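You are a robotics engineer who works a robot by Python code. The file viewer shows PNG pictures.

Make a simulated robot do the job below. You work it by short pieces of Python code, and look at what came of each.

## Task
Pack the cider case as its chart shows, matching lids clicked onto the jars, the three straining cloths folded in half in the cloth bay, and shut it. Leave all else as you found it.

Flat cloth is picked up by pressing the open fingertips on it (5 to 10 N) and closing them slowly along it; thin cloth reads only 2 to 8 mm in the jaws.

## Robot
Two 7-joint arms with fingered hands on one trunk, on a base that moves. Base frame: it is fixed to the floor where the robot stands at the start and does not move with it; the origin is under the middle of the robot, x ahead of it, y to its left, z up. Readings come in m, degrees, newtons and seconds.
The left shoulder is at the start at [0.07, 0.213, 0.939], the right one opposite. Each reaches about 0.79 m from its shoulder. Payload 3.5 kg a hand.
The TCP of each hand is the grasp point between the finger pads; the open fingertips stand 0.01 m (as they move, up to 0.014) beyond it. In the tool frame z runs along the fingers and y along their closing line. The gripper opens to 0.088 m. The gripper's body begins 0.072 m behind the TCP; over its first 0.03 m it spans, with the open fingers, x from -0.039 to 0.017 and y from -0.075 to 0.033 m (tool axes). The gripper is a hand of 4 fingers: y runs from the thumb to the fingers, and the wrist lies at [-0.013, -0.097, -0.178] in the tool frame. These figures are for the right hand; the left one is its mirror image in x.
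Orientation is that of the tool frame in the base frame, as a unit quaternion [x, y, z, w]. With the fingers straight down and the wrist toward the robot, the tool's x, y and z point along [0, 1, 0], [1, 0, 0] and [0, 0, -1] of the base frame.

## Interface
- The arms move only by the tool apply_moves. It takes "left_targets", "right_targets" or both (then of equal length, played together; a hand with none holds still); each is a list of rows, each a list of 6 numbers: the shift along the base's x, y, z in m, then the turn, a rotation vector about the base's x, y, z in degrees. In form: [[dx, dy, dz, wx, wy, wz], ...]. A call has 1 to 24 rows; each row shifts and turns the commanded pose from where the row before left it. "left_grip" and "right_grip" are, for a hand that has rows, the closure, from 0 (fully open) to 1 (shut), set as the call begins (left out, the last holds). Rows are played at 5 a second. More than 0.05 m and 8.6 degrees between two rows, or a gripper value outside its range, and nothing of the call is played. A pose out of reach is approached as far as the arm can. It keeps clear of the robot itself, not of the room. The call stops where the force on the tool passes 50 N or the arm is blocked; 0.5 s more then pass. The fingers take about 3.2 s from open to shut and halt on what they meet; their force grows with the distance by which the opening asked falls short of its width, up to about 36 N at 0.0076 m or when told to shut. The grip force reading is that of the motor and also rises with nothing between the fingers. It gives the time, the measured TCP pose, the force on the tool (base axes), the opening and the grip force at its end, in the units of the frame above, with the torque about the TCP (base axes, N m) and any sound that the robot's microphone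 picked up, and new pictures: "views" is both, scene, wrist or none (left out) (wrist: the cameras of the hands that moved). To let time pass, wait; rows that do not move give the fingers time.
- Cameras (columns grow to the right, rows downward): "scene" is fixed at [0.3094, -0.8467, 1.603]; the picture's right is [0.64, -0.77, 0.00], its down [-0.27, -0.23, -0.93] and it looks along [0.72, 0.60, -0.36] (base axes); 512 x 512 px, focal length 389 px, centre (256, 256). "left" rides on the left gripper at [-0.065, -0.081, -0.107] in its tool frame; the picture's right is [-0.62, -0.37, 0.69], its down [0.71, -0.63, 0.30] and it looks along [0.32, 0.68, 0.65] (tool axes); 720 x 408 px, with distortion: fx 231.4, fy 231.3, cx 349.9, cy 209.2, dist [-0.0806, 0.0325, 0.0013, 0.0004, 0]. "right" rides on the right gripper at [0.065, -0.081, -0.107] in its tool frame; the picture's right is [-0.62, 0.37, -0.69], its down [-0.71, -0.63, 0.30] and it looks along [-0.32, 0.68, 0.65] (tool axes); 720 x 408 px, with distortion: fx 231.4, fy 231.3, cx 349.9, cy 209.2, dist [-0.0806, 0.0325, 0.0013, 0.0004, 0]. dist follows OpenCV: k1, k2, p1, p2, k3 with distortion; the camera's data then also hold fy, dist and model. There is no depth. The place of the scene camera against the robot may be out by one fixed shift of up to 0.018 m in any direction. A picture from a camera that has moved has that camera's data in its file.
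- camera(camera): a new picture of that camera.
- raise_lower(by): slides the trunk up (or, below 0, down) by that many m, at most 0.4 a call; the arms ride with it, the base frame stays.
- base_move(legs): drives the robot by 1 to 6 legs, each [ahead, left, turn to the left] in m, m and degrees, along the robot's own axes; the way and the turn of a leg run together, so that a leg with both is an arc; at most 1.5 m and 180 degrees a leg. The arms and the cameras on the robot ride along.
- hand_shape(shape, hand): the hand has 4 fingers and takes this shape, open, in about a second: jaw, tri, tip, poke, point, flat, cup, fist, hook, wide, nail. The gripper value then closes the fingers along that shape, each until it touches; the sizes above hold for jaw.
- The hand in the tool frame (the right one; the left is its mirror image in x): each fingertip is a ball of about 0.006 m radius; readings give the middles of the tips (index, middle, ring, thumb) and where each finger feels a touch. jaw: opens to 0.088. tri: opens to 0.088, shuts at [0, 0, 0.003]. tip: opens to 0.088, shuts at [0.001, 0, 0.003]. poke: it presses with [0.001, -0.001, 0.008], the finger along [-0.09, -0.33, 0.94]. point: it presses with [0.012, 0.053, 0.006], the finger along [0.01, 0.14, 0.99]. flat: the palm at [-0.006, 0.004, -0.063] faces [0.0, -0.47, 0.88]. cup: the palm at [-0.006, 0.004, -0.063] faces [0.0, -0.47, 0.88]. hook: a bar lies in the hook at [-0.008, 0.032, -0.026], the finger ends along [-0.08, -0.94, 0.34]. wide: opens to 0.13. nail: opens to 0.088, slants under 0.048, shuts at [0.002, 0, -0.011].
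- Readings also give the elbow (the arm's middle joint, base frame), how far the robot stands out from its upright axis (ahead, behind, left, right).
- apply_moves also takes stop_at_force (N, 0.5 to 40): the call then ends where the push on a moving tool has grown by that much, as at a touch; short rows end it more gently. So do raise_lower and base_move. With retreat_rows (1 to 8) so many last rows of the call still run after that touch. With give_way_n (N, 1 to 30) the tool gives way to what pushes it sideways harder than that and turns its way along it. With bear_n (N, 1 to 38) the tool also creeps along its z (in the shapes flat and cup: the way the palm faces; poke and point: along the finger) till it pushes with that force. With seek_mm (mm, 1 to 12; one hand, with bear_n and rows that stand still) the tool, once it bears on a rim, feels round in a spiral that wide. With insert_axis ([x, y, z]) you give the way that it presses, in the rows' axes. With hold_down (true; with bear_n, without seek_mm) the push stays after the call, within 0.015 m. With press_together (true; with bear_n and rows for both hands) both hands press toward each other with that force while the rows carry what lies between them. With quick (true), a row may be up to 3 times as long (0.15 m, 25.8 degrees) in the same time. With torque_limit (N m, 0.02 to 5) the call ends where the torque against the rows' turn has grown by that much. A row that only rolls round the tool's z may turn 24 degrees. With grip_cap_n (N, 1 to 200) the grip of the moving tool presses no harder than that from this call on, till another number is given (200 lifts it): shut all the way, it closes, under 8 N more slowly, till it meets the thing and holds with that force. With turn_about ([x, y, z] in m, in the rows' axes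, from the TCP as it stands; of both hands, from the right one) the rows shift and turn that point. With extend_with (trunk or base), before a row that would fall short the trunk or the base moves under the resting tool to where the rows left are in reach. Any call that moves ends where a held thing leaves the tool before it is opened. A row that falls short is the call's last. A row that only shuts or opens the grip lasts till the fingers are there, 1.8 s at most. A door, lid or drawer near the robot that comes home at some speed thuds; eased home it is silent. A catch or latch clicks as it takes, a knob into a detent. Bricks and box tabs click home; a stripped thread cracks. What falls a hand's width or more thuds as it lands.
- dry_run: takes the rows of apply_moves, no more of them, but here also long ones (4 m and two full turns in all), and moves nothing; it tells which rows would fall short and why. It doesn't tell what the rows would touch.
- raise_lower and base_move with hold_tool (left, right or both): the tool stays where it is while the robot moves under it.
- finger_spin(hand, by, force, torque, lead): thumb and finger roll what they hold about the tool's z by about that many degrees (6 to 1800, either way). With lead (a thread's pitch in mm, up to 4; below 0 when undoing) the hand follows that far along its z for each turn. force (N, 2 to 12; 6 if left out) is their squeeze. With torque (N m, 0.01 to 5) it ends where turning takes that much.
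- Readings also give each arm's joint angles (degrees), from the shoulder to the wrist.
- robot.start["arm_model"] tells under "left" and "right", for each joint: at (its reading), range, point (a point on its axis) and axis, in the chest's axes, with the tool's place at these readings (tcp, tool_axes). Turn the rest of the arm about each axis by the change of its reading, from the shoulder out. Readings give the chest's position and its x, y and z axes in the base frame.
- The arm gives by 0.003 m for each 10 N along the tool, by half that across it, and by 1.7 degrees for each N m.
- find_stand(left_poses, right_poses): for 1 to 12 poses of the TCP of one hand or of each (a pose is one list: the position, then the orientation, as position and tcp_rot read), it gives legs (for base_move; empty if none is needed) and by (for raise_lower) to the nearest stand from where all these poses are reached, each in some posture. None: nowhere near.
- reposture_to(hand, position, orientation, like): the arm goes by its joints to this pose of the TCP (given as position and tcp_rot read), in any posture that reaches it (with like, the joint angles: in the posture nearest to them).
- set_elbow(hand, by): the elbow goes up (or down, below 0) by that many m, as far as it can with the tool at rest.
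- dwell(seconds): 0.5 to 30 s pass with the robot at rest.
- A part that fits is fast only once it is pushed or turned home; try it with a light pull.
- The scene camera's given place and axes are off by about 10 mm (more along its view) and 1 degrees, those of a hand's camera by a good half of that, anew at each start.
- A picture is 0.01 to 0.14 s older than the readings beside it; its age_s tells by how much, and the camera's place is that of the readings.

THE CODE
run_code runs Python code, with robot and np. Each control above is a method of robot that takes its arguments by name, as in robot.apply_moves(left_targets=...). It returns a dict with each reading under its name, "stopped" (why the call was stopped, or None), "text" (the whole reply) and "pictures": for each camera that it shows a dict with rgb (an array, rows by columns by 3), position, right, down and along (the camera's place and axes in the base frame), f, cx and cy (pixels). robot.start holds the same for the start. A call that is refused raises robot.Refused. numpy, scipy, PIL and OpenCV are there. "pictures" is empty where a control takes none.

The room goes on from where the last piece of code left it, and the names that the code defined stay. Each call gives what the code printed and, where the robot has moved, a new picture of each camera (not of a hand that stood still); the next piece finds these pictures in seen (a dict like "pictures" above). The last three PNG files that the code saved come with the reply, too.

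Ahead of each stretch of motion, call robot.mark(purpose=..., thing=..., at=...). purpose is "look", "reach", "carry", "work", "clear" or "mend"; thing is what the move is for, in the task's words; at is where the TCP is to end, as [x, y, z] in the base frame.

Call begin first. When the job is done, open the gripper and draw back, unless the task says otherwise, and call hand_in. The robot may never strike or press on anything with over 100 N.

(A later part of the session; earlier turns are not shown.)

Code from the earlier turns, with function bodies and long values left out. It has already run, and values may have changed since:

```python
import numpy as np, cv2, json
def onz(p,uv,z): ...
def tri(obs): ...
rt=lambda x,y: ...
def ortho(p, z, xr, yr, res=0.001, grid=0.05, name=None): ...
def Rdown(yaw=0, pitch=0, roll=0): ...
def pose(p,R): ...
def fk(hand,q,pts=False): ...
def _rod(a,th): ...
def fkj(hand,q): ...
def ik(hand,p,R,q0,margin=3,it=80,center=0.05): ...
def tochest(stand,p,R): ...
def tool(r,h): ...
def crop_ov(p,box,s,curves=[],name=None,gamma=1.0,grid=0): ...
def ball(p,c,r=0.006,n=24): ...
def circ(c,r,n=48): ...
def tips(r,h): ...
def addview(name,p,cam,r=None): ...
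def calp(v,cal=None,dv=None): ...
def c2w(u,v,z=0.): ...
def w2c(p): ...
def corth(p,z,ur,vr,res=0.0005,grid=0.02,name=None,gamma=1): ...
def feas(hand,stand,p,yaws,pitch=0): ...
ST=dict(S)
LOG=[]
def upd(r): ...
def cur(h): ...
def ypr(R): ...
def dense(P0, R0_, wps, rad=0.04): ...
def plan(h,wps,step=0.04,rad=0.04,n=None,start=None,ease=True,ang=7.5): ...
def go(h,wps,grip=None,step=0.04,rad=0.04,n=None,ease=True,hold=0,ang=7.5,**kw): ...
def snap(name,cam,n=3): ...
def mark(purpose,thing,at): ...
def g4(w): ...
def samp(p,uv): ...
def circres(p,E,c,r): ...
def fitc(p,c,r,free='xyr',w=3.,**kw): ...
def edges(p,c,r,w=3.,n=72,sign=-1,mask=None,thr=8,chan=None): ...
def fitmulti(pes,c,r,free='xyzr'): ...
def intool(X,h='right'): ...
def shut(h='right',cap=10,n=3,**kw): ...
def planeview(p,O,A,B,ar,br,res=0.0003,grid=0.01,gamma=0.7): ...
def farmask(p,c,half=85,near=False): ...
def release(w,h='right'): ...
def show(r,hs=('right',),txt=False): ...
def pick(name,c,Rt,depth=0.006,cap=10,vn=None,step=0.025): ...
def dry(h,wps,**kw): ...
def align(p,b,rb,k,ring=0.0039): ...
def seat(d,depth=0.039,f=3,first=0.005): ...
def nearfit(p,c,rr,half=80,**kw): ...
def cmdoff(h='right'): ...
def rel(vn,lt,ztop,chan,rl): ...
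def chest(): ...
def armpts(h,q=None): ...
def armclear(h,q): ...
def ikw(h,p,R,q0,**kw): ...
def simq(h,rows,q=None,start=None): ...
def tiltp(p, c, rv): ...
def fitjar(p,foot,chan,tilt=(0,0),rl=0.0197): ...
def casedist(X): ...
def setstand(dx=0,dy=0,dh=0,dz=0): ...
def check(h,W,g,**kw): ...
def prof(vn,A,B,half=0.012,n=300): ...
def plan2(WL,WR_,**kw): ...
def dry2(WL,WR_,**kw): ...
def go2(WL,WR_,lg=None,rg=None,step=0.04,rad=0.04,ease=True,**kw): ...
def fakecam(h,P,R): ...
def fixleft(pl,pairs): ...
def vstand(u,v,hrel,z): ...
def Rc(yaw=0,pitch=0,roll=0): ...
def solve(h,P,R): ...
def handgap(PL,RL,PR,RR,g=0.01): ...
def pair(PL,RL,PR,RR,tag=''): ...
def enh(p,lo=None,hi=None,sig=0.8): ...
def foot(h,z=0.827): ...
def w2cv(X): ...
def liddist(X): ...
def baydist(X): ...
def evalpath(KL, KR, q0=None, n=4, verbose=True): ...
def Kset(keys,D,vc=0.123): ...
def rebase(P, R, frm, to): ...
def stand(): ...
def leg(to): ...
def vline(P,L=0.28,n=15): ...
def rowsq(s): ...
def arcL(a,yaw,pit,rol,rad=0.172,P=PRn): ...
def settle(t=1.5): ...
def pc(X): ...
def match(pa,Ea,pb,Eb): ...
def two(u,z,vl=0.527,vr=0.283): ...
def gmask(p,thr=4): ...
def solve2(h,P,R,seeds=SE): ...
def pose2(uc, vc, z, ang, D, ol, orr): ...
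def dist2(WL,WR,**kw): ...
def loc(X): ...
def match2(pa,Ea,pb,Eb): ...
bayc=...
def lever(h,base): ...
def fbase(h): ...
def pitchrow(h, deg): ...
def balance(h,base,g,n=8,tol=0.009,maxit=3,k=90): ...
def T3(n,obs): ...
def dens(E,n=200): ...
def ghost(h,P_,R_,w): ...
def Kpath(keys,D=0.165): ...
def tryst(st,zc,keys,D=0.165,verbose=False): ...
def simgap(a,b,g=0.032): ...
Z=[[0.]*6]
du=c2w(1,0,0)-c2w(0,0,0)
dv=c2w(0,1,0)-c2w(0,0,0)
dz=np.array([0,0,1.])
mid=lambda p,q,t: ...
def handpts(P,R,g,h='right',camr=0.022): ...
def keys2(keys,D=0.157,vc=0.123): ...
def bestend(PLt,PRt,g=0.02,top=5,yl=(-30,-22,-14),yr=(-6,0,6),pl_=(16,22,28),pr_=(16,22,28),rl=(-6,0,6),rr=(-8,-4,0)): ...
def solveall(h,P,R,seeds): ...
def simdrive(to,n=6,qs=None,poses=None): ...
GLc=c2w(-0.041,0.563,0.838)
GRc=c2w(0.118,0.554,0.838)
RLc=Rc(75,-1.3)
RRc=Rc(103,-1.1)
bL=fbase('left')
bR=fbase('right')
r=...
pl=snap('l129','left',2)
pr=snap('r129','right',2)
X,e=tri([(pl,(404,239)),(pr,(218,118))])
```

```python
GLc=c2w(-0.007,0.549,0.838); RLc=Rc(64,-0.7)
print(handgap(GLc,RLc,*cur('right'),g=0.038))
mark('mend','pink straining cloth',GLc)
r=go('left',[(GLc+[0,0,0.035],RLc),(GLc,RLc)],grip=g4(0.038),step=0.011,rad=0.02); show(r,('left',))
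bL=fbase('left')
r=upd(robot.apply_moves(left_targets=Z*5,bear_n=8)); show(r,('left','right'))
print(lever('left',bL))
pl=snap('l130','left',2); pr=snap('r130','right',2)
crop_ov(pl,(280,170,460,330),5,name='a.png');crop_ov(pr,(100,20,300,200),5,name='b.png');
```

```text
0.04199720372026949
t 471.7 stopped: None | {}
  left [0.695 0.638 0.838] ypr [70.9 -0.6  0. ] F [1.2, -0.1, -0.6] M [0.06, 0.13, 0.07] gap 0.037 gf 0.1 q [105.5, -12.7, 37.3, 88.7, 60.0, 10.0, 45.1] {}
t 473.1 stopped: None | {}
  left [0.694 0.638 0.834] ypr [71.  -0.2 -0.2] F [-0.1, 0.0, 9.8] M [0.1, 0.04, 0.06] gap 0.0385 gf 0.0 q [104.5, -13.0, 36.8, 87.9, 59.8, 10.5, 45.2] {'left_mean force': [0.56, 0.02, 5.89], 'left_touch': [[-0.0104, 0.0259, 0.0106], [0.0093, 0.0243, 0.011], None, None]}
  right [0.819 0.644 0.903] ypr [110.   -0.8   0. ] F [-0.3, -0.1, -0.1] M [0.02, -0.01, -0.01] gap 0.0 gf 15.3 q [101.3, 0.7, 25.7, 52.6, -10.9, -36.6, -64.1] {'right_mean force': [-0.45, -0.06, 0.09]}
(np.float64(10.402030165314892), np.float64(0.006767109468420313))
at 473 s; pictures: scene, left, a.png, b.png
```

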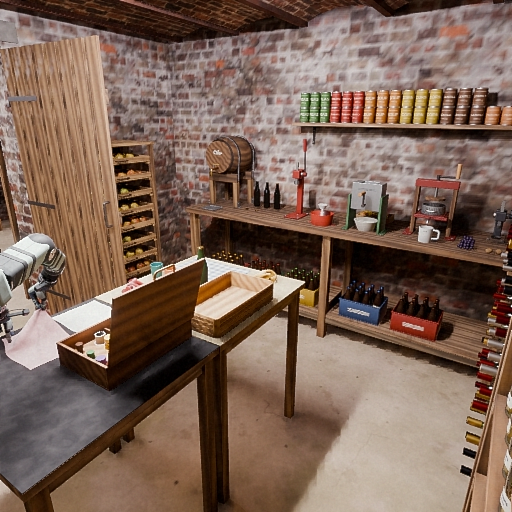

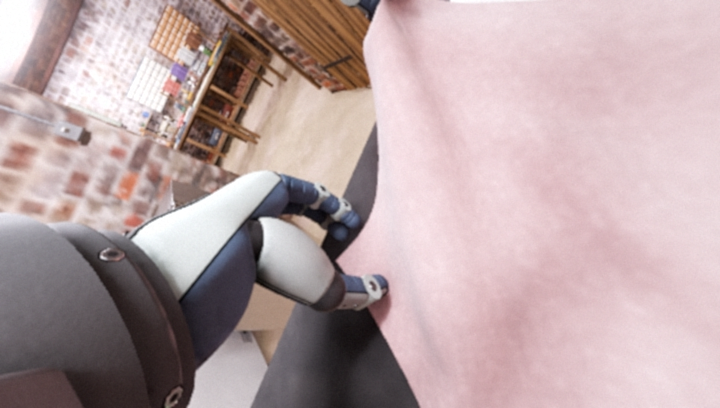

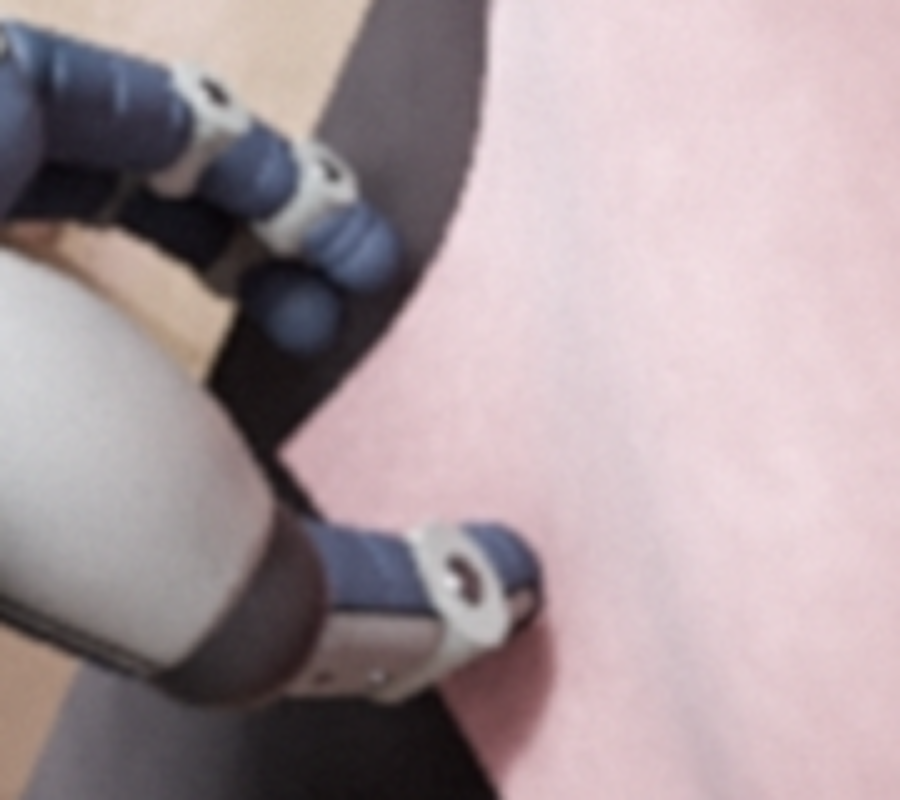

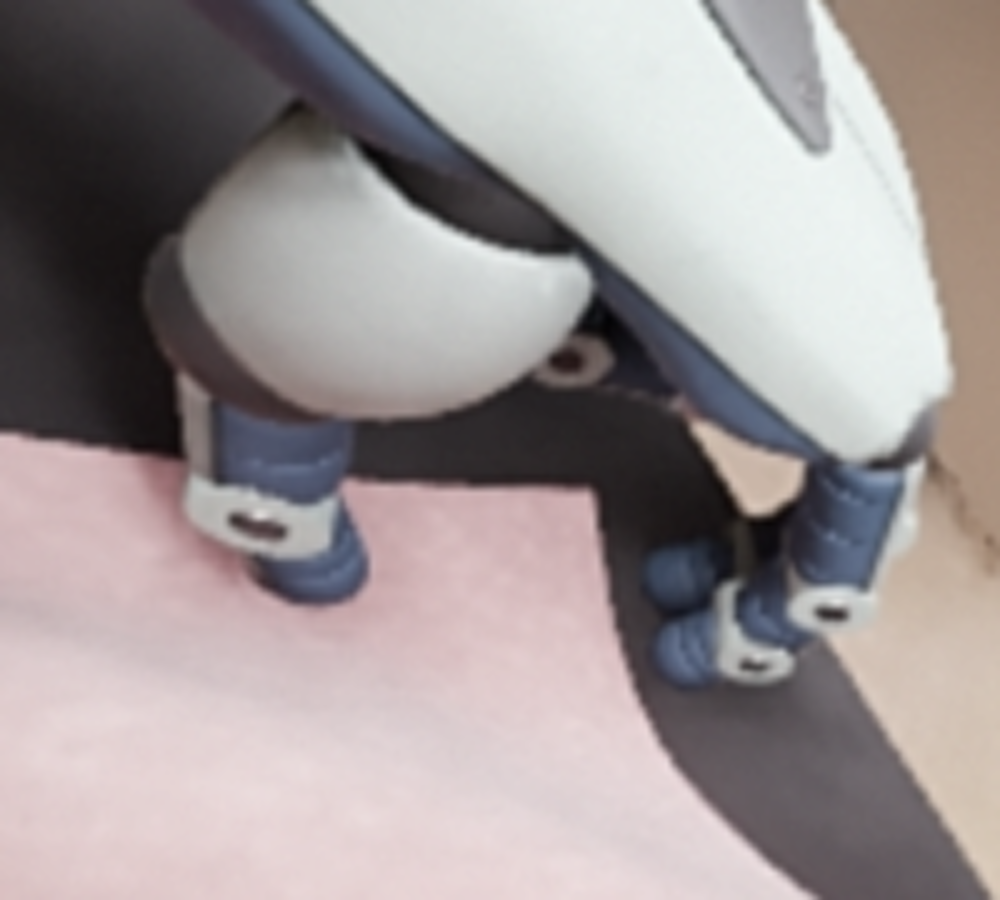

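```python
r=upd(robot.apply_moves(left_targets=[pitchrow('left',0.9)]+Z*2,bear_n=8)); print(lever('left',bL),r.get('left_touch'))
lv=lever('left',bL)[1]
if -0.022<lv<-0.002:
    r=upd(robot.apply_moves(left_targets=Z*9,left_grip=1.0,grip_cap_n=15,bear_n=8)); show(r,('left',))
    print(np.round(ST['left_fingertips'],4))
pl=snap('l131','left',2); pr=snap('r131','right',2)
crop_ov(pl,(280,170,460,330),5,name='a.png');crop_ov(pr,(100,20,300,200),5,name='b.png');
```

```text
(np.float64(8.701856251069009), np.float64(-0.009480545646544887)) [None, [0.0109, 0.0235, 0.0097], None, None]
t 478.1 stopped: None | {}
  left [0.694 0.636 0.833] ypr [70.9 -0.1 -0.1] F [-0.6, -1.9, 8.2] M [-0.06, 0.08, 0.02] gap 0.0022 gf 14.6 q [104.4, -13.3, 36.8, 88.0, 60.0, 10.6, 45.6] {'left_mean force': [-0.74, -3.25, 7.64]}
[[-0.006 -0.004  0.001]
 [ 0.008 -0.003  0.001]
 [ 0.02  -0.004 -0.055]
 [ 0.    -0.014  0.002]]
at 478 s; pictures: scene, left, a.png, b.png
```

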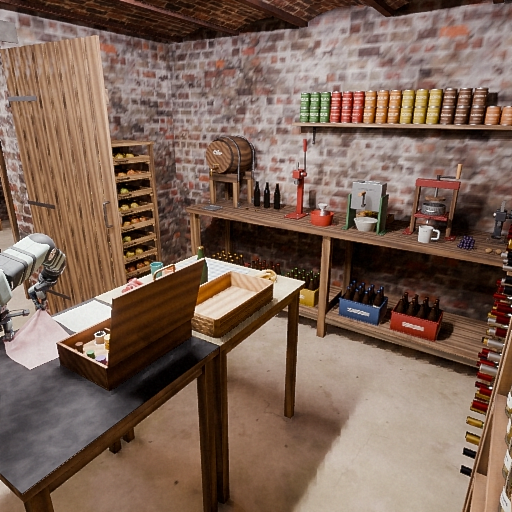

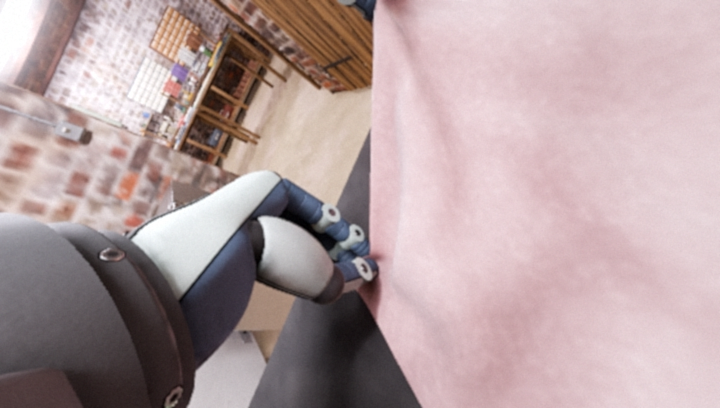

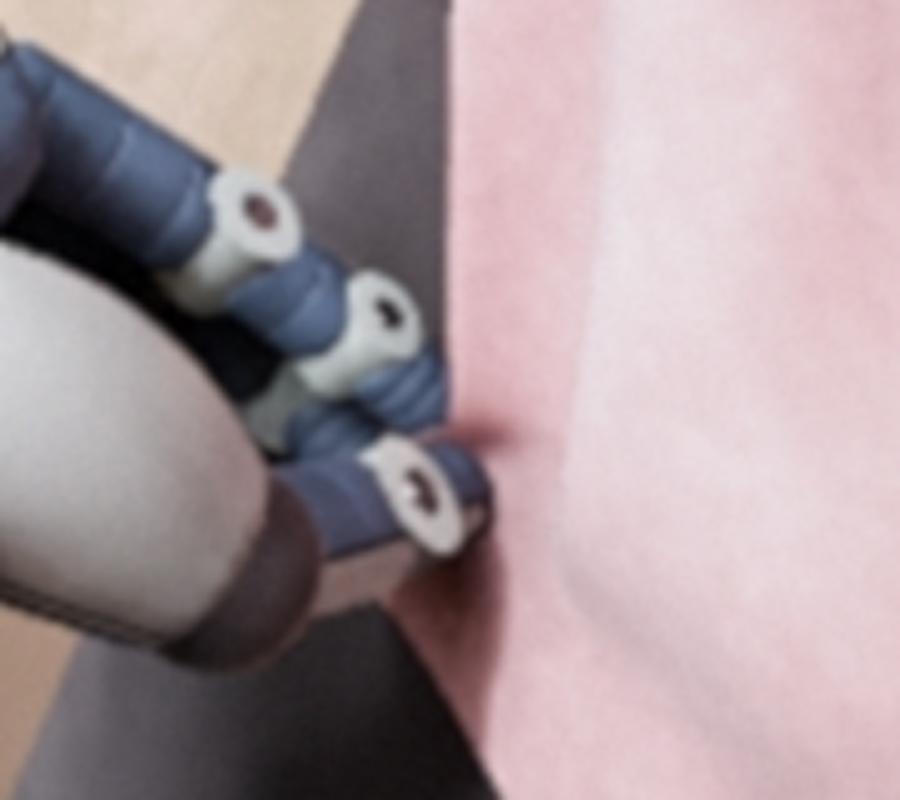

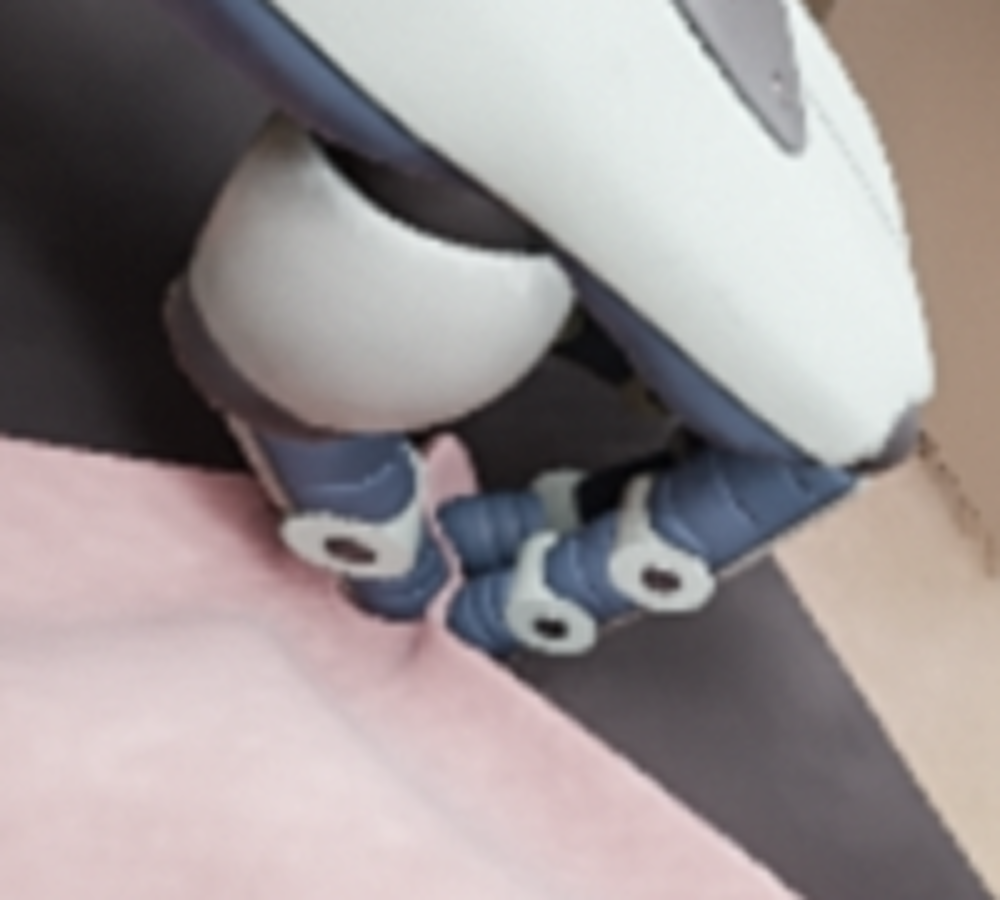

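```python
PL,RL_=cur('left'); PR,RR_=cur('right'); print(pc(PL),pc(PR),ST['right_ft_force'])
mark('carry','pink straining cloth',c2w(0.10,0.45,1.19))
WL=[(PL+0.02*dz,RL_),(c2w(-0.03,0.53,0.93),Rc(72,0,-2))]; WR=[(PR+0.005*dz,RR_),(c2w(0.118,0.53,0.93),Rc(103,0,2))]
print(np.round(dist2(WL,WR,step=0.014),3),handgap(*WL[-1],*WR[-1]))
r=go2(WL,WR,step=0.014); show(r,('left','right'))
print(np.round(ST['left_fingertips'],4),np.round(ST['right_fingertips'],4))
```

```text
[-0.007  0.548  0.833] [0.118 0.54  0.903] [-0.6, 0.1, -0.1]
[0.141 0.137 0.137 0.137 0.139 0.141 0.143 0.146 0.148] 0.02859708960009942
t 480.2 stopped: None | {}
  left [0.673 0.617 0.927] ypr [78.9  0.3 -1.6] F [1.3, 0.1, -0.7] M [0.04, 0.08, 0.05] gap 0.0018 gf 15.2 q [118.9, -11.0, 47.3, 101.0, 69.9, 1.0, 57.4] {}
  right [0.82  0.634 0.929] ypr [110.   -0.2   1.8] F [-0.7, -0.2, 0.3] M [0.0, -0.04, -0.03] gap 0.0 gf 14.6 q [105.5, 3.2, 26.3, 56.7, -11.6, -38.4, -62.8] {}
[[-0.006 -0.003  0.001]
 [ 0.008 -0.003  0.001]
 [ 0.02  -0.004 -0.055]
 [ 0.    -0.014  0.001]] [[ 0.007 -0.003  0.002]
 [-0.009 -0.002  0.003]
 [-0.021 -0.004 -0.055]
 [-0.001 -0.015  0.003]]
at 480 s; pictures: scene, right, left
```

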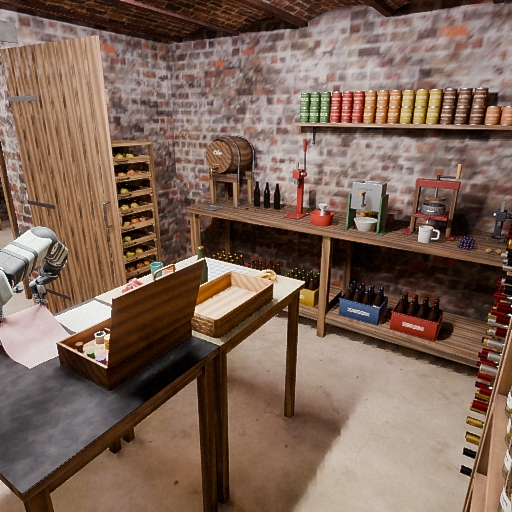

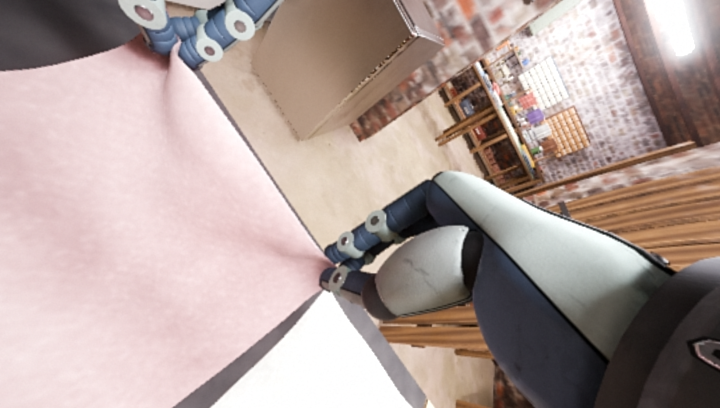

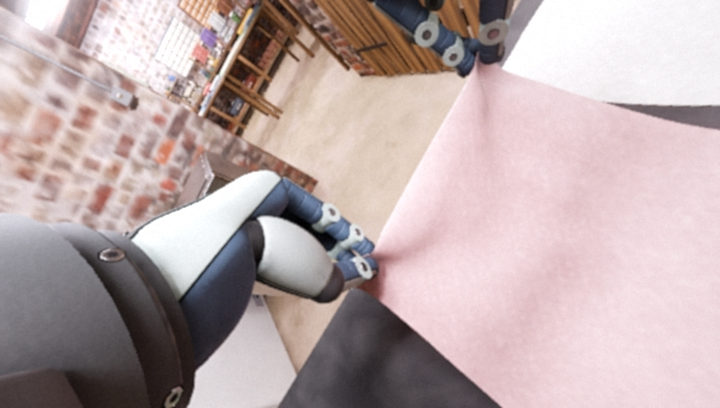

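```python
SB=(-0.398,0.236,-12); s0=stand(); Dp=0.148
a,b=pose2(0.11,0.123,1.195,-90,Dp,(-29,15,-4),(-1,15,-3))
a0=rebase(*a,SB,s0); b0=rebase(*b,SB,s0); print(pc(a0[0]),pc(b0[0]),s0)
K=[pose2(0.042,0.50,1.04,0,Dp,(70,4,-3),(100,4,1)),pose2(0.04,0.485,1.12,-10,Dp,(57,8,-3),(87,8,0)),pose2(0.04,0.485,1.175,-29,Dp,(35,12,-4),(64,12,-2)),(a0,b0)]
WL=[k[0] for k in K]; WR=[k[1] for k in K]
print(np.round(dist2(WL,WR,step=0.026,rad=0.03),3)); print(evalpath([cur('left')]+WL,[cur('right')]+WR,n=4))
if dry2(WL,WR,step=0.026,rad=0.03):
    r=go2(WL,WR,step=0.026,rad=0.03); show(r,('left','right'))
    settle(1.0)
    pl=snap('l132','left',1); pr=snap('r132','right',1); ps=snap('s132','scene',1)
    crop_ov(ps,(0,200,140,400),5,name='c.png',grid=20,gamma=0.9);
    print(simdrive(SB))
```

```text
[-0.014  0.545  1.195] [0.084 0.435 1.195] (np.float64(-0.42023461842966076), np.float64(0.2373043730597426), 29.6)
[0.148 0.148 0.148 0.148 0.148 0.148 0.148 0.147 0.146 0.146 0.147 0.146 0.146 0.147 0.148]
0 [119, -11, 47, 100, 70, 1, 57] [105, 3, 26, 56, -12, -39, -63] [0.0, 12.115, 0.468, 0.428, 0.206, 0.0, 25.98, 0.32, 0.432, 0.211, 0.028]
1 [135, -10, 58, 105, 77, -10, 55] [123, 12, 27, 74, -11, -37, -59] [0.0, 7.311, 0.461, 0.422, 0.262, 0.0, 34.718, 0.309, 0.417, 0.263, 0.031]
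2 [146, -3, 63, 111, 75, -9, 41] [139, 18, 27, 89, -5, -28, -51] [0.0, 8.536, 0.497, 0.433, 0.317, 0.0, 30.983, 0.313, 0.395, 0.294, 0.034]
3 [151, 14, 63, 117, 64, 0, 16] [155, 18, 28, 104, 9, -12, -32] [0.0, 19.402, 0.585, 0.481, 0.372, 0.0, 15.216, 0.346, 0.389, 0.321, 0.035]
4 [148, 32, 61, 117, 48, 3, -17] [164, 8, 32, 113, 27, -3, -4] [0.0, 22.277, 0.647, 0.541, 0.405, 0.0, 5.558, 0.401, 0.407, 0.331, 0.035]
[0.    7.311 0.461 0.422 0.206 0.    5.558 0.309 0.388 0.211 0.028]
t 483.8 stopped: None | {}
  left [0.687 0.633 1.195] ypr [19.7 15.  -4.2] F [1.6, -1.1, -0.3] M [0.03, 0.02, 0.07] gap 0.0 gf 15.1 q [149.1, 31.1, 59.7, 117.1, 47.0, 2.3, -16.6] {}
  right [0.798 0.535 1.196] ypr [47.5 14.9 -2.9] F [-1.6, 1.2, 0.1] M [-0.02, -0.03, -0.05] gap 0.0 gf 15.4 q [164.4, 8.9, 32.6, 112.7, 27.1, -3.2, -4.5] {}
[[0.641 0.541 0.403 0.306 0.408 0.326]
 [0.598 0.499 0.367 0.308 0.363 0.298]
 [0.554 0.456 0.335 0.315 0.319 0.28 ]
 [0.508 0.412 0.306 0.314 0.275 0.276]
 [0.461 0.368 0.286 0.269 0.229 0.283]
 [0.414 0.31  0.275 0.229 0.174 0.285]
 [0.367 0.248 0.276 0.195 0.117 0.278]]
at 485 s; pictures: scene, right, left, c.png
```

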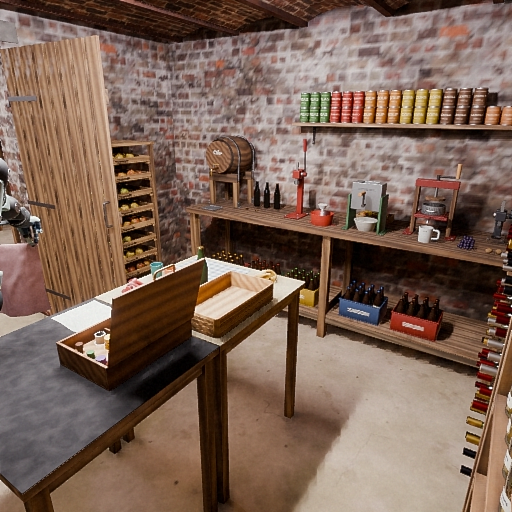

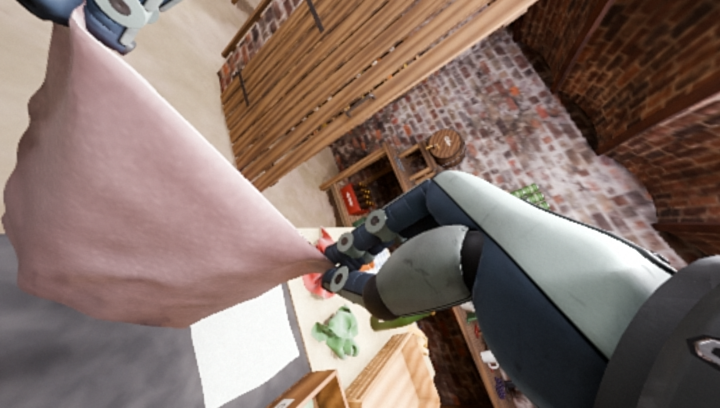

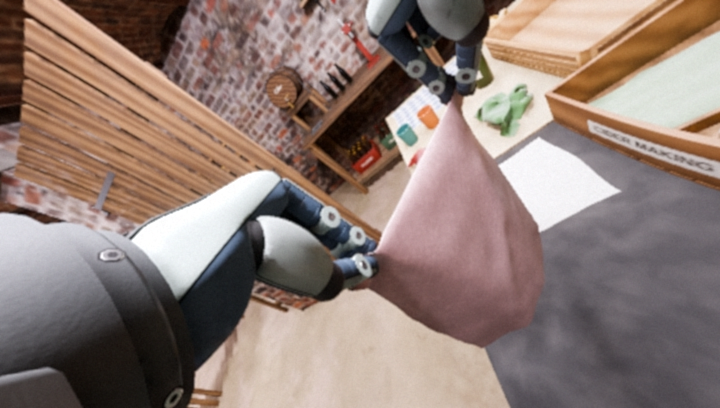

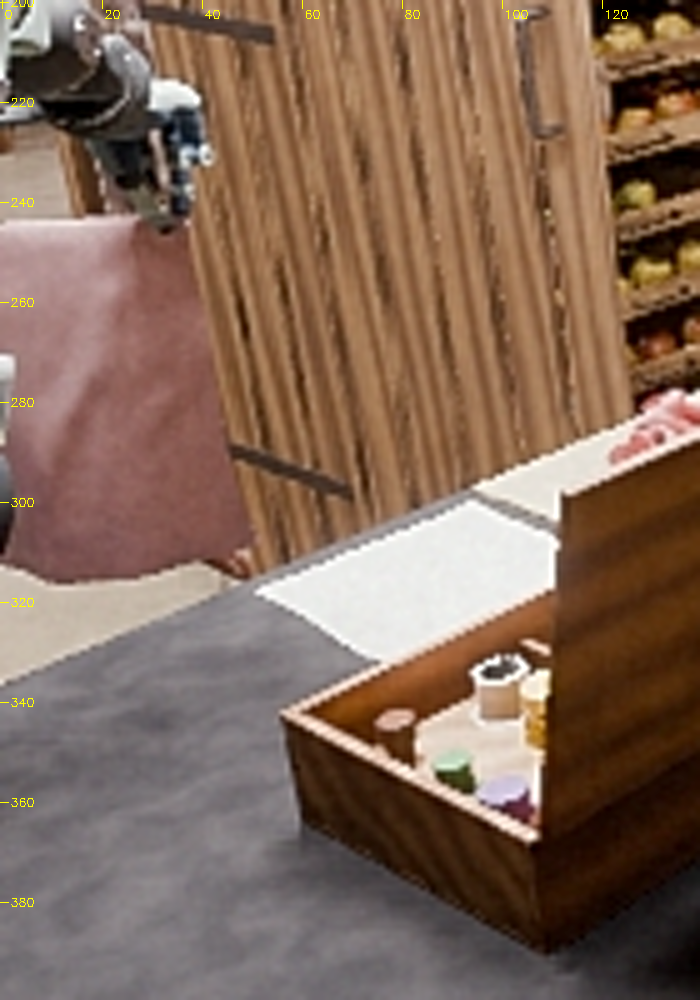

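```python
mark('carry','pink straining cloth',c2w(0.11,0.05,1.195))
r=upd(robot.base_move(legs=[leg(SB)])); show(r,('left','right')); print(stand(),pc(cur('left')[0]),pc(cur('right')[0]))
settle(2.0)
pl=snap('l133','left',1); pr=snap('r133','right',1); ps=snap('s133','scene',1)
crop_ov(pl,(340,60,720,408),2.5,curves=bayc(),name='a.png',grid=20); crop_ov(pr,(0,0,380,408),2.3,curves=bayc(),name='b.png',grid=20); crop_ov(ps,(40,220,180,380),5,name='c.png',grid=20,gamma=0.9);
```

```text
t 488.2 stopped: None | {}
  left [0.852 0.301 1.195] ypr [-21.9  15.   -4.2] F [0.5, -1.7, -0.4] M [0.0, -0.02, 0.02] gap 0.0 gf 15.2 q [149.1, 31.1, 59.7, 117.0, 47.1, 2.3, -16.5] {}
  right [0.869 0.154 1.195] ypr [ 6.  15.  -3.3] F [-0.6, 1.7, 0.1] M [0.0, -0.02, -0.01] gap 0.0 gf 14.8 q [164.4, 8.8, 32.5, 112.7, 27.2, -3.0, -4.6] {}
(np.float64(-0.4028525175251372), np.float64(0.23610747367175625), -12.0) [0.109 0.196 1.195] [0.109 0.048 1.195]
at 490 s; pictures: scene, right, left, a.png, b.png, c.png
```

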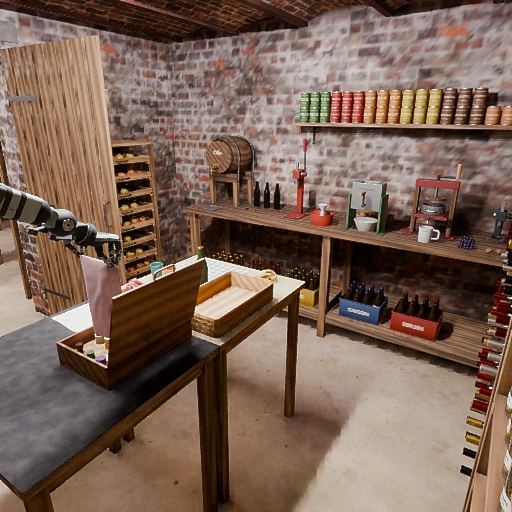

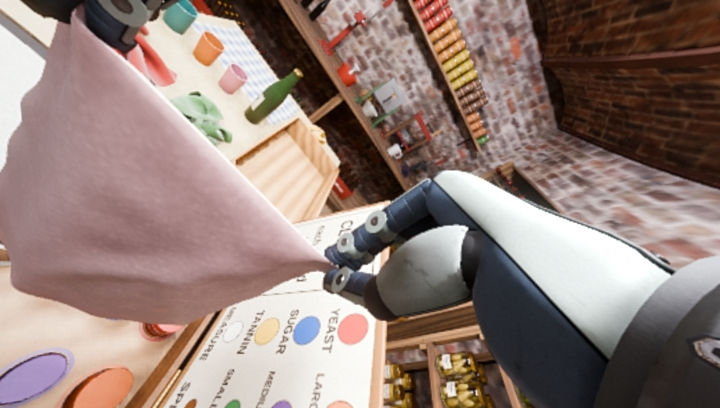

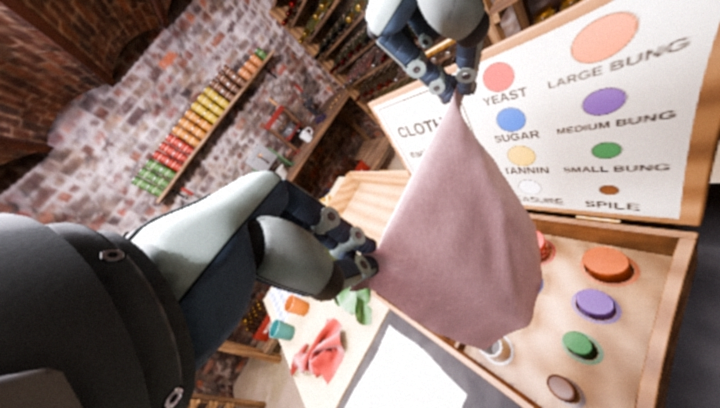

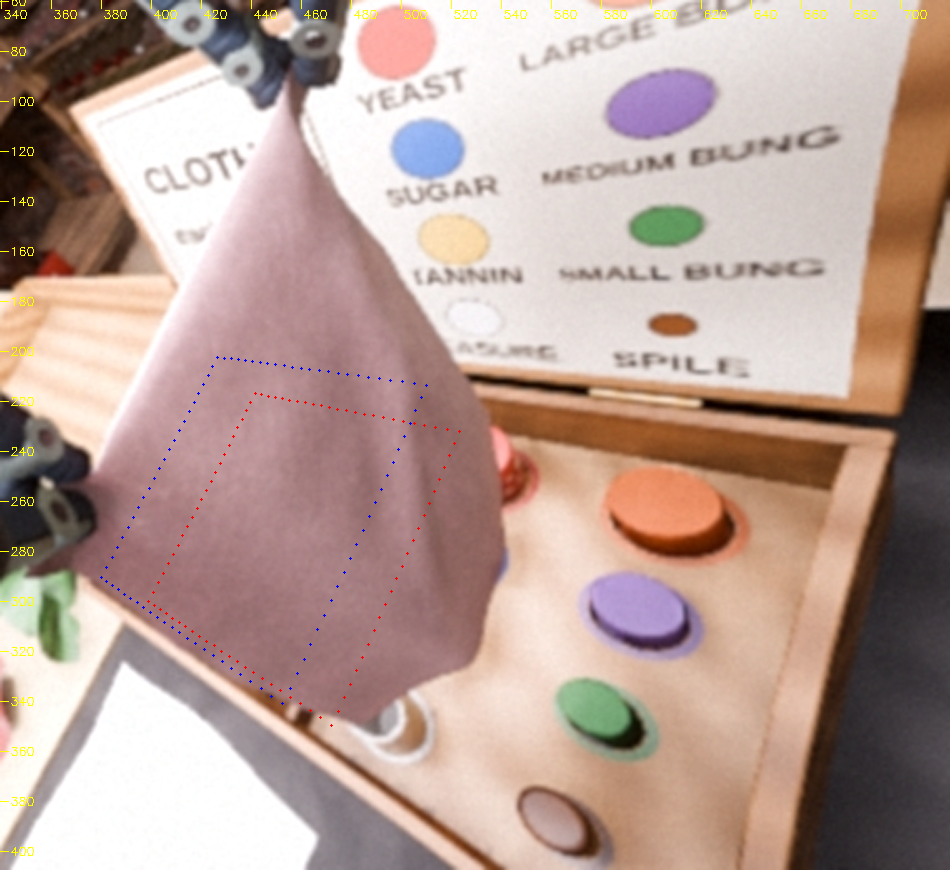

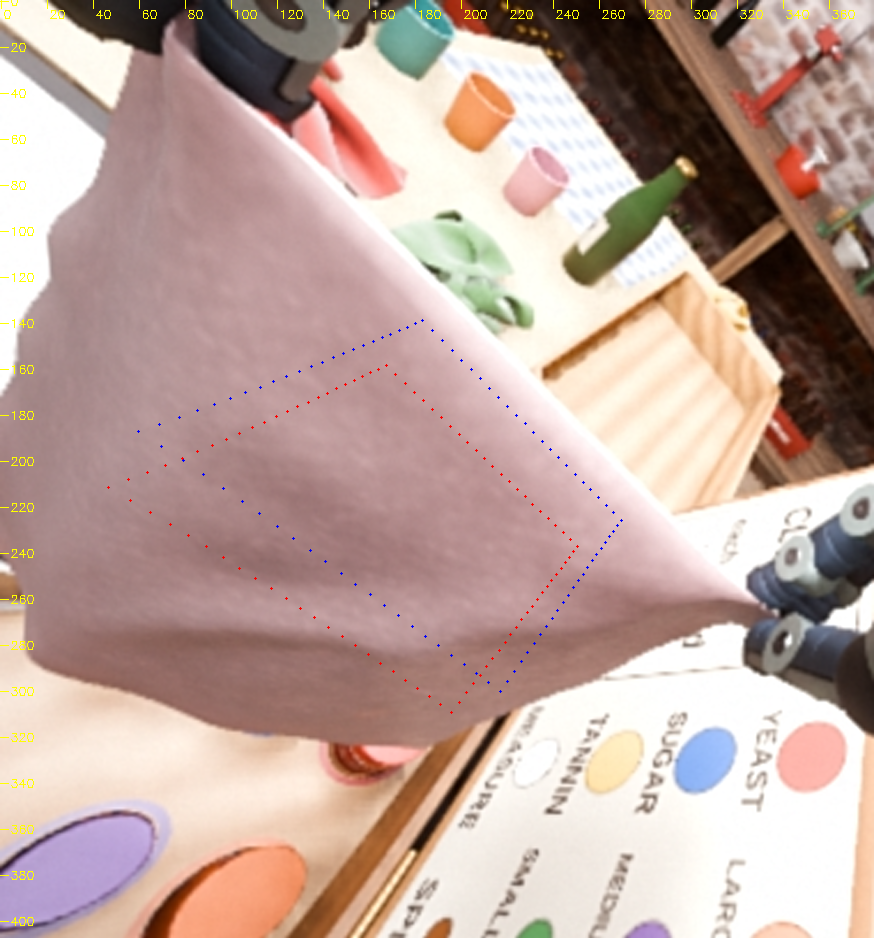

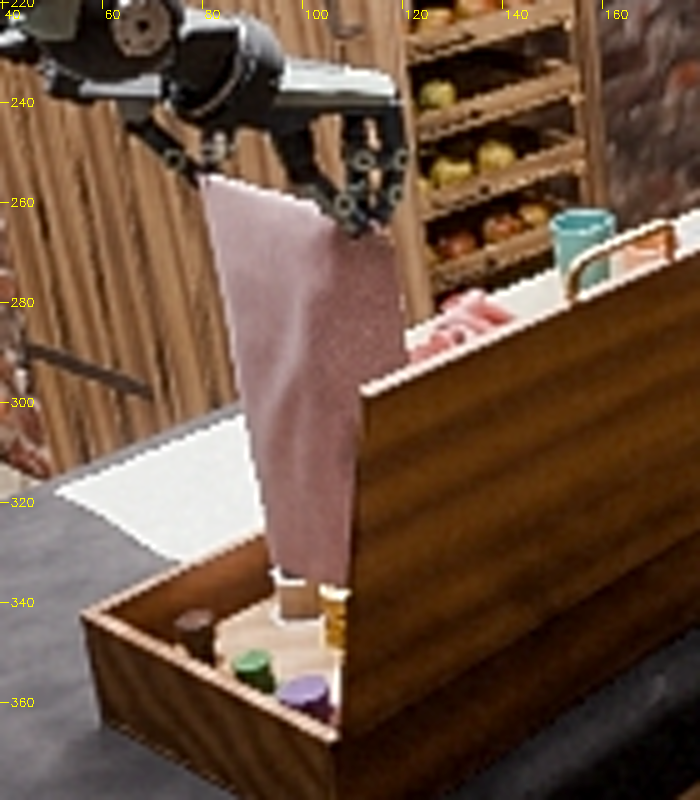

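```python
X,e=tri([(pl,(528,325)),(pr,(12,288))]); print(pc(X),e)
X,e=tri([(pl,(487,347)),(pr,(0,240))]); print(pc(X),e)
X,e=tri([(pl,(535,225)),(pr,(190,322))]); print(pc(X),e)
def keys2(keys,D=0.157,vc=0.123,ol=(-27,-2),orr=(-2,-4)):
    KL=[];KR=[]
    for (u,z,p) in keys:
        a,b=pose2(u,vc,z,-90,D,(ol[0],p,ol[1]),(orr[0],p,orr[1])); KL.append(a);KR.append(b)
    return KL,KR
KL,KR=keys2([(0.24,1.19,22),(0.30,1.175,26),(0.315,1.15,26)],D=0.143,vc=0.125,ol=(-25,-5),orr=(2,-2))
print(evalpath([cur('left')]+KL,[cur('right')]+KR,n=3))
mark('carry','pink straining cloth',KR[-1][0])
if dry2(KL,KR,step=0.02):
    r=go2(KL,KR,step=0.02); show(r,('left','right'))
    settle(2.0)
    pl=snap('l134','left',1); pr=snap('r134','right',1)
    crop_ov(pl,(340,60,720,408),2.5,curves=bayc(),name='a.png',grid=20); crop_ov(pr,(0,0,380,408),2.3,curves=bayc(),name='b.png',grid=20);
```

```text
[0.086 0.167 0.936] [[4.3, 0.8], [5.7, -5.2]]
[0.122 0.213 0.91 ] [[7.5, 1.2], [9.0, -9.0]]
[0.135 0.023 0.905] [[1.0, 0.0], [0.5, -1.0]]
0 [149, 31, 60, 116, 47, 2, -17] [164, 9, 32, 112, 27, -3, -5] [0.0, 21.303, 0.368, 0.25, 0.279, 0.0, 6.049, 0.195, 0.115, 0.28, 0.035]
1 [136, 28, 54, 93, 35, 6, -32] [144, 2, 30, 84, 19, -2, -13] [0.0, 34.176, 0.363, 0.251, 0.274, 0.0, 25.311, 0.179, 0.119, 0.275, 0.034]
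2 [128, 25, 52, 81, 26, 6, -39] [133, -2, 28, 68, 16, -1, -16] [0.0, 41.975, 0.358, 0.248, 0.258, 0.0, 21.216, 0.162, 0.111, 0.259, 0.037]
3 [124, 24, 51, 78, 23, 7, -41] [128, -3, 27, 64, 15, -1, -16] [0.0, 45.877, 0.351, 0.241, 0.233, 0.0, 19.9, 0.145, 0.101, 0.235, 0.037]
[ 0.    21.303  0.351  0.241  0.233  0.     6.049  0.145  0.101  0.235  0.034]
t 493.2 stopped: None | {}
  left [1.056 0.326 1.15 ] ypr [-18.1  26.3  -4.8] F [-0.3, 0.7, 0.2] M [-0.03, 0.0, -0.05] gap 0.0 gf 15.2 q [125.1, 24.6, 50.6, 79.6, 23.0, 7.3, -39.9] {}
  right [1.073 0.185 1.15 ] ypr [ 8.8 26.2 -2. ] F [-0.4, 0.1, -0.1] M [-0.02, -0.04, 0.0] gap 0.0 gf 15.0 q [129.4, -3.1, 26.4, 65.9, 14.7, 0.4, -15.2] {}
at 496 s; pictures: scene, right, left, a.png, b.png
```

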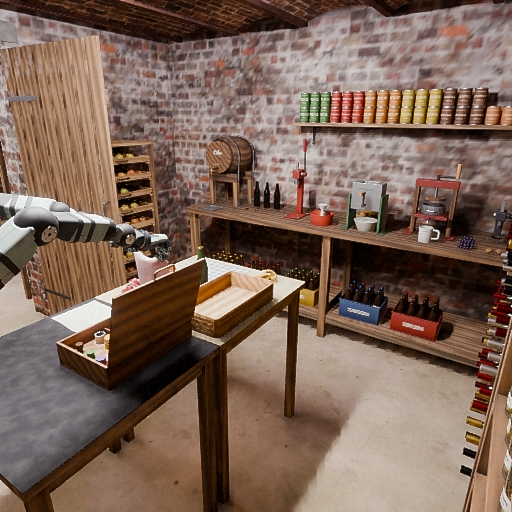

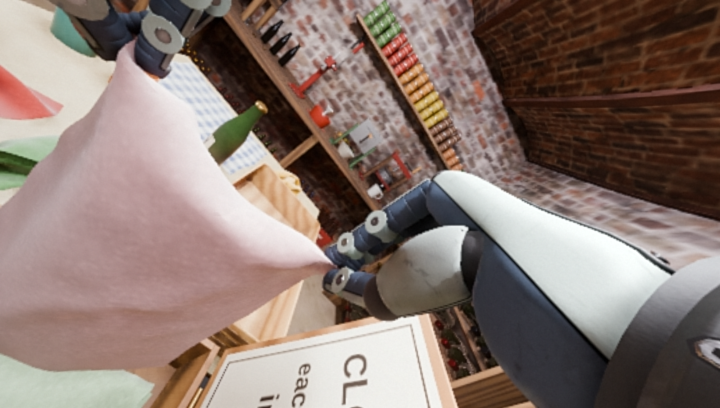

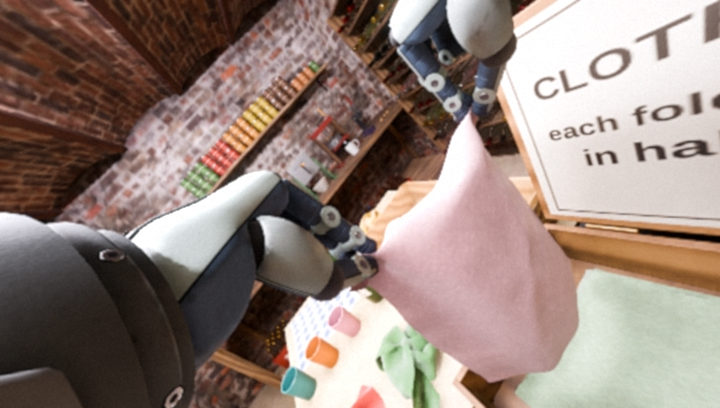

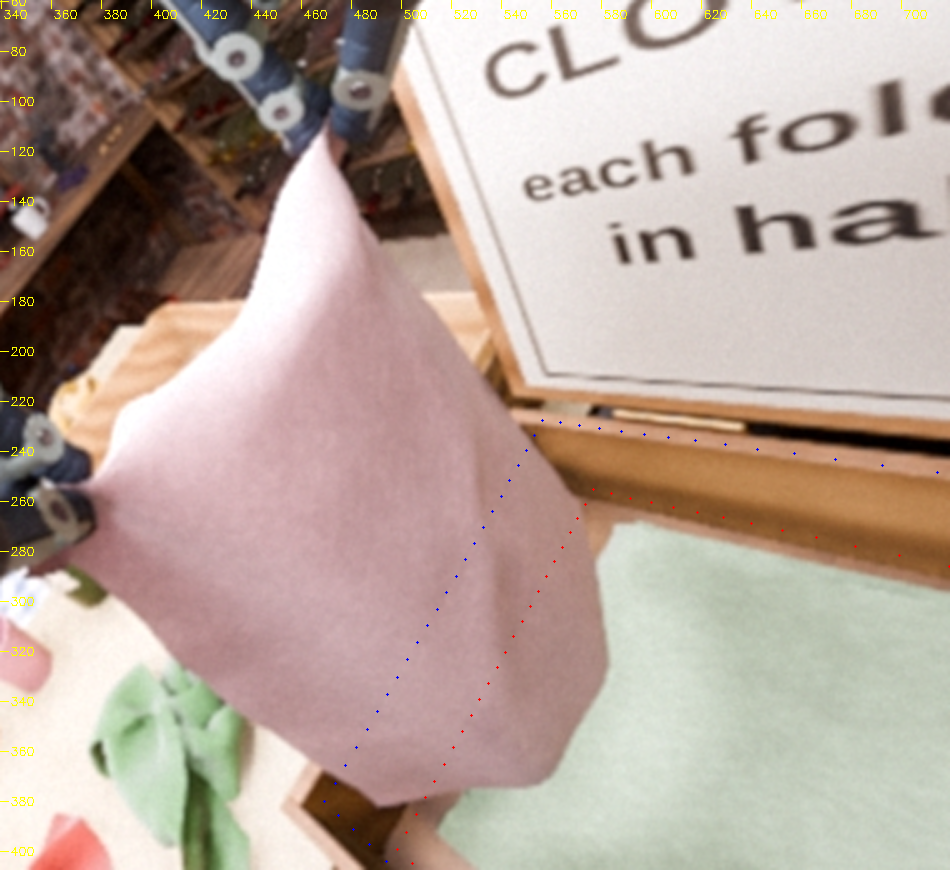

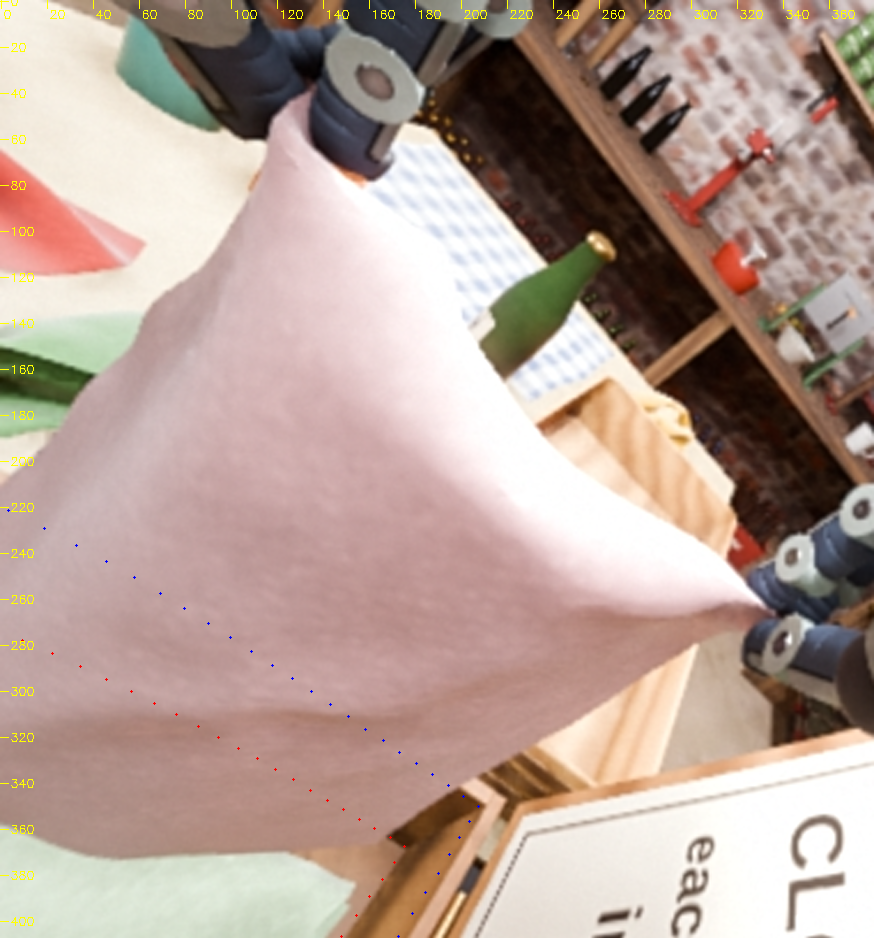

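```python
print(pc(onz(pl,(490,381),0.885)),pc(onz(pr,(168,364),0.885)),pc(onz(pl,(570,355),0.885)))
KL,KR=keys2([(0.322,1.128,27),(0.352,1.116,28)],D=0.146,vc=0.126,ol=(-25,-5),orr=(2,-2))
print(evalpath([cur('left')]+KL,[cur('right')]+KR,n=3))
if dry2(KL,KR,step=0.012,rad=0.01):
    r=go2(KL,KR,step=0.012,rad=0.01); show(r,('left','right'))
    settle(1.0)
    pl=snap('l135','left',1); pr=snap('r135','right',1)
    crop_ov(pl,(340,60,720,408),2.5,curves=bayc(),name='a.png',grid=20); crop_ov(pr,(0,0,380,408),2.3,curves=bayc(),name='b.png',grid=20);
```

```text
[0.354 0.223 0.885] [0.34  0.033 0.885] [0.304 0.149 0.885]
0 [125, 24, 51, 79, 23, 7, -40] [129, -3, 26, 65, 15, 0, -15] [0.0, 45.341, 0.351, 0.241, 0.233, 0.0, 19.661, 0.146, 0.101, 0.235, 0.035]
1 [122, 25, 50, 79, 19, 9, -41] [126, -4, 26, 64, 13, 3, -16] [0.0, 47.818, 0.347, 0.237, 0.211, 0.0, 19.357, 0.131, 0.088, 0.213, 0.04]
2 [117, 22, 49, 69, 16, 6, -44] [118, -6, 24, 50, 12, -1, -17] [0.0, 45.107, 0.344, 0.234, 0.197, 0.0, 16.576, 0.125, 0.082, 0.197, 0.041]
[ 0.    45.107  0.344  0.234  0.197  0.    16.576  0.125  0.082  0.197  0.035]
t 497.4 stopped: None | {}
  left [1.093 0.333 1.116] ypr [-18.   27.8  -5.1] F [-0.1, 0.8, 0.0] M [-0.04, 0.0, -0.06] gap 0.0 gf 14.9 q [117.8, 22.2, 48.6, 70.3, 15.7, 6.2, -43.2] {}
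  right [1.111 0.188 1.116] ypr [ 9.3 27.7 -2. ] F [-0.4, 0.0, -0.1] M [0.0, -0.02, -0.01] gap 0.0 gf 15.5 q [118.6, -6.1, 24.3, 51.4, 12.0, -1.3, -17.1] {}
at 498 s; pictures: scene, right, left, a.png, b.png
```

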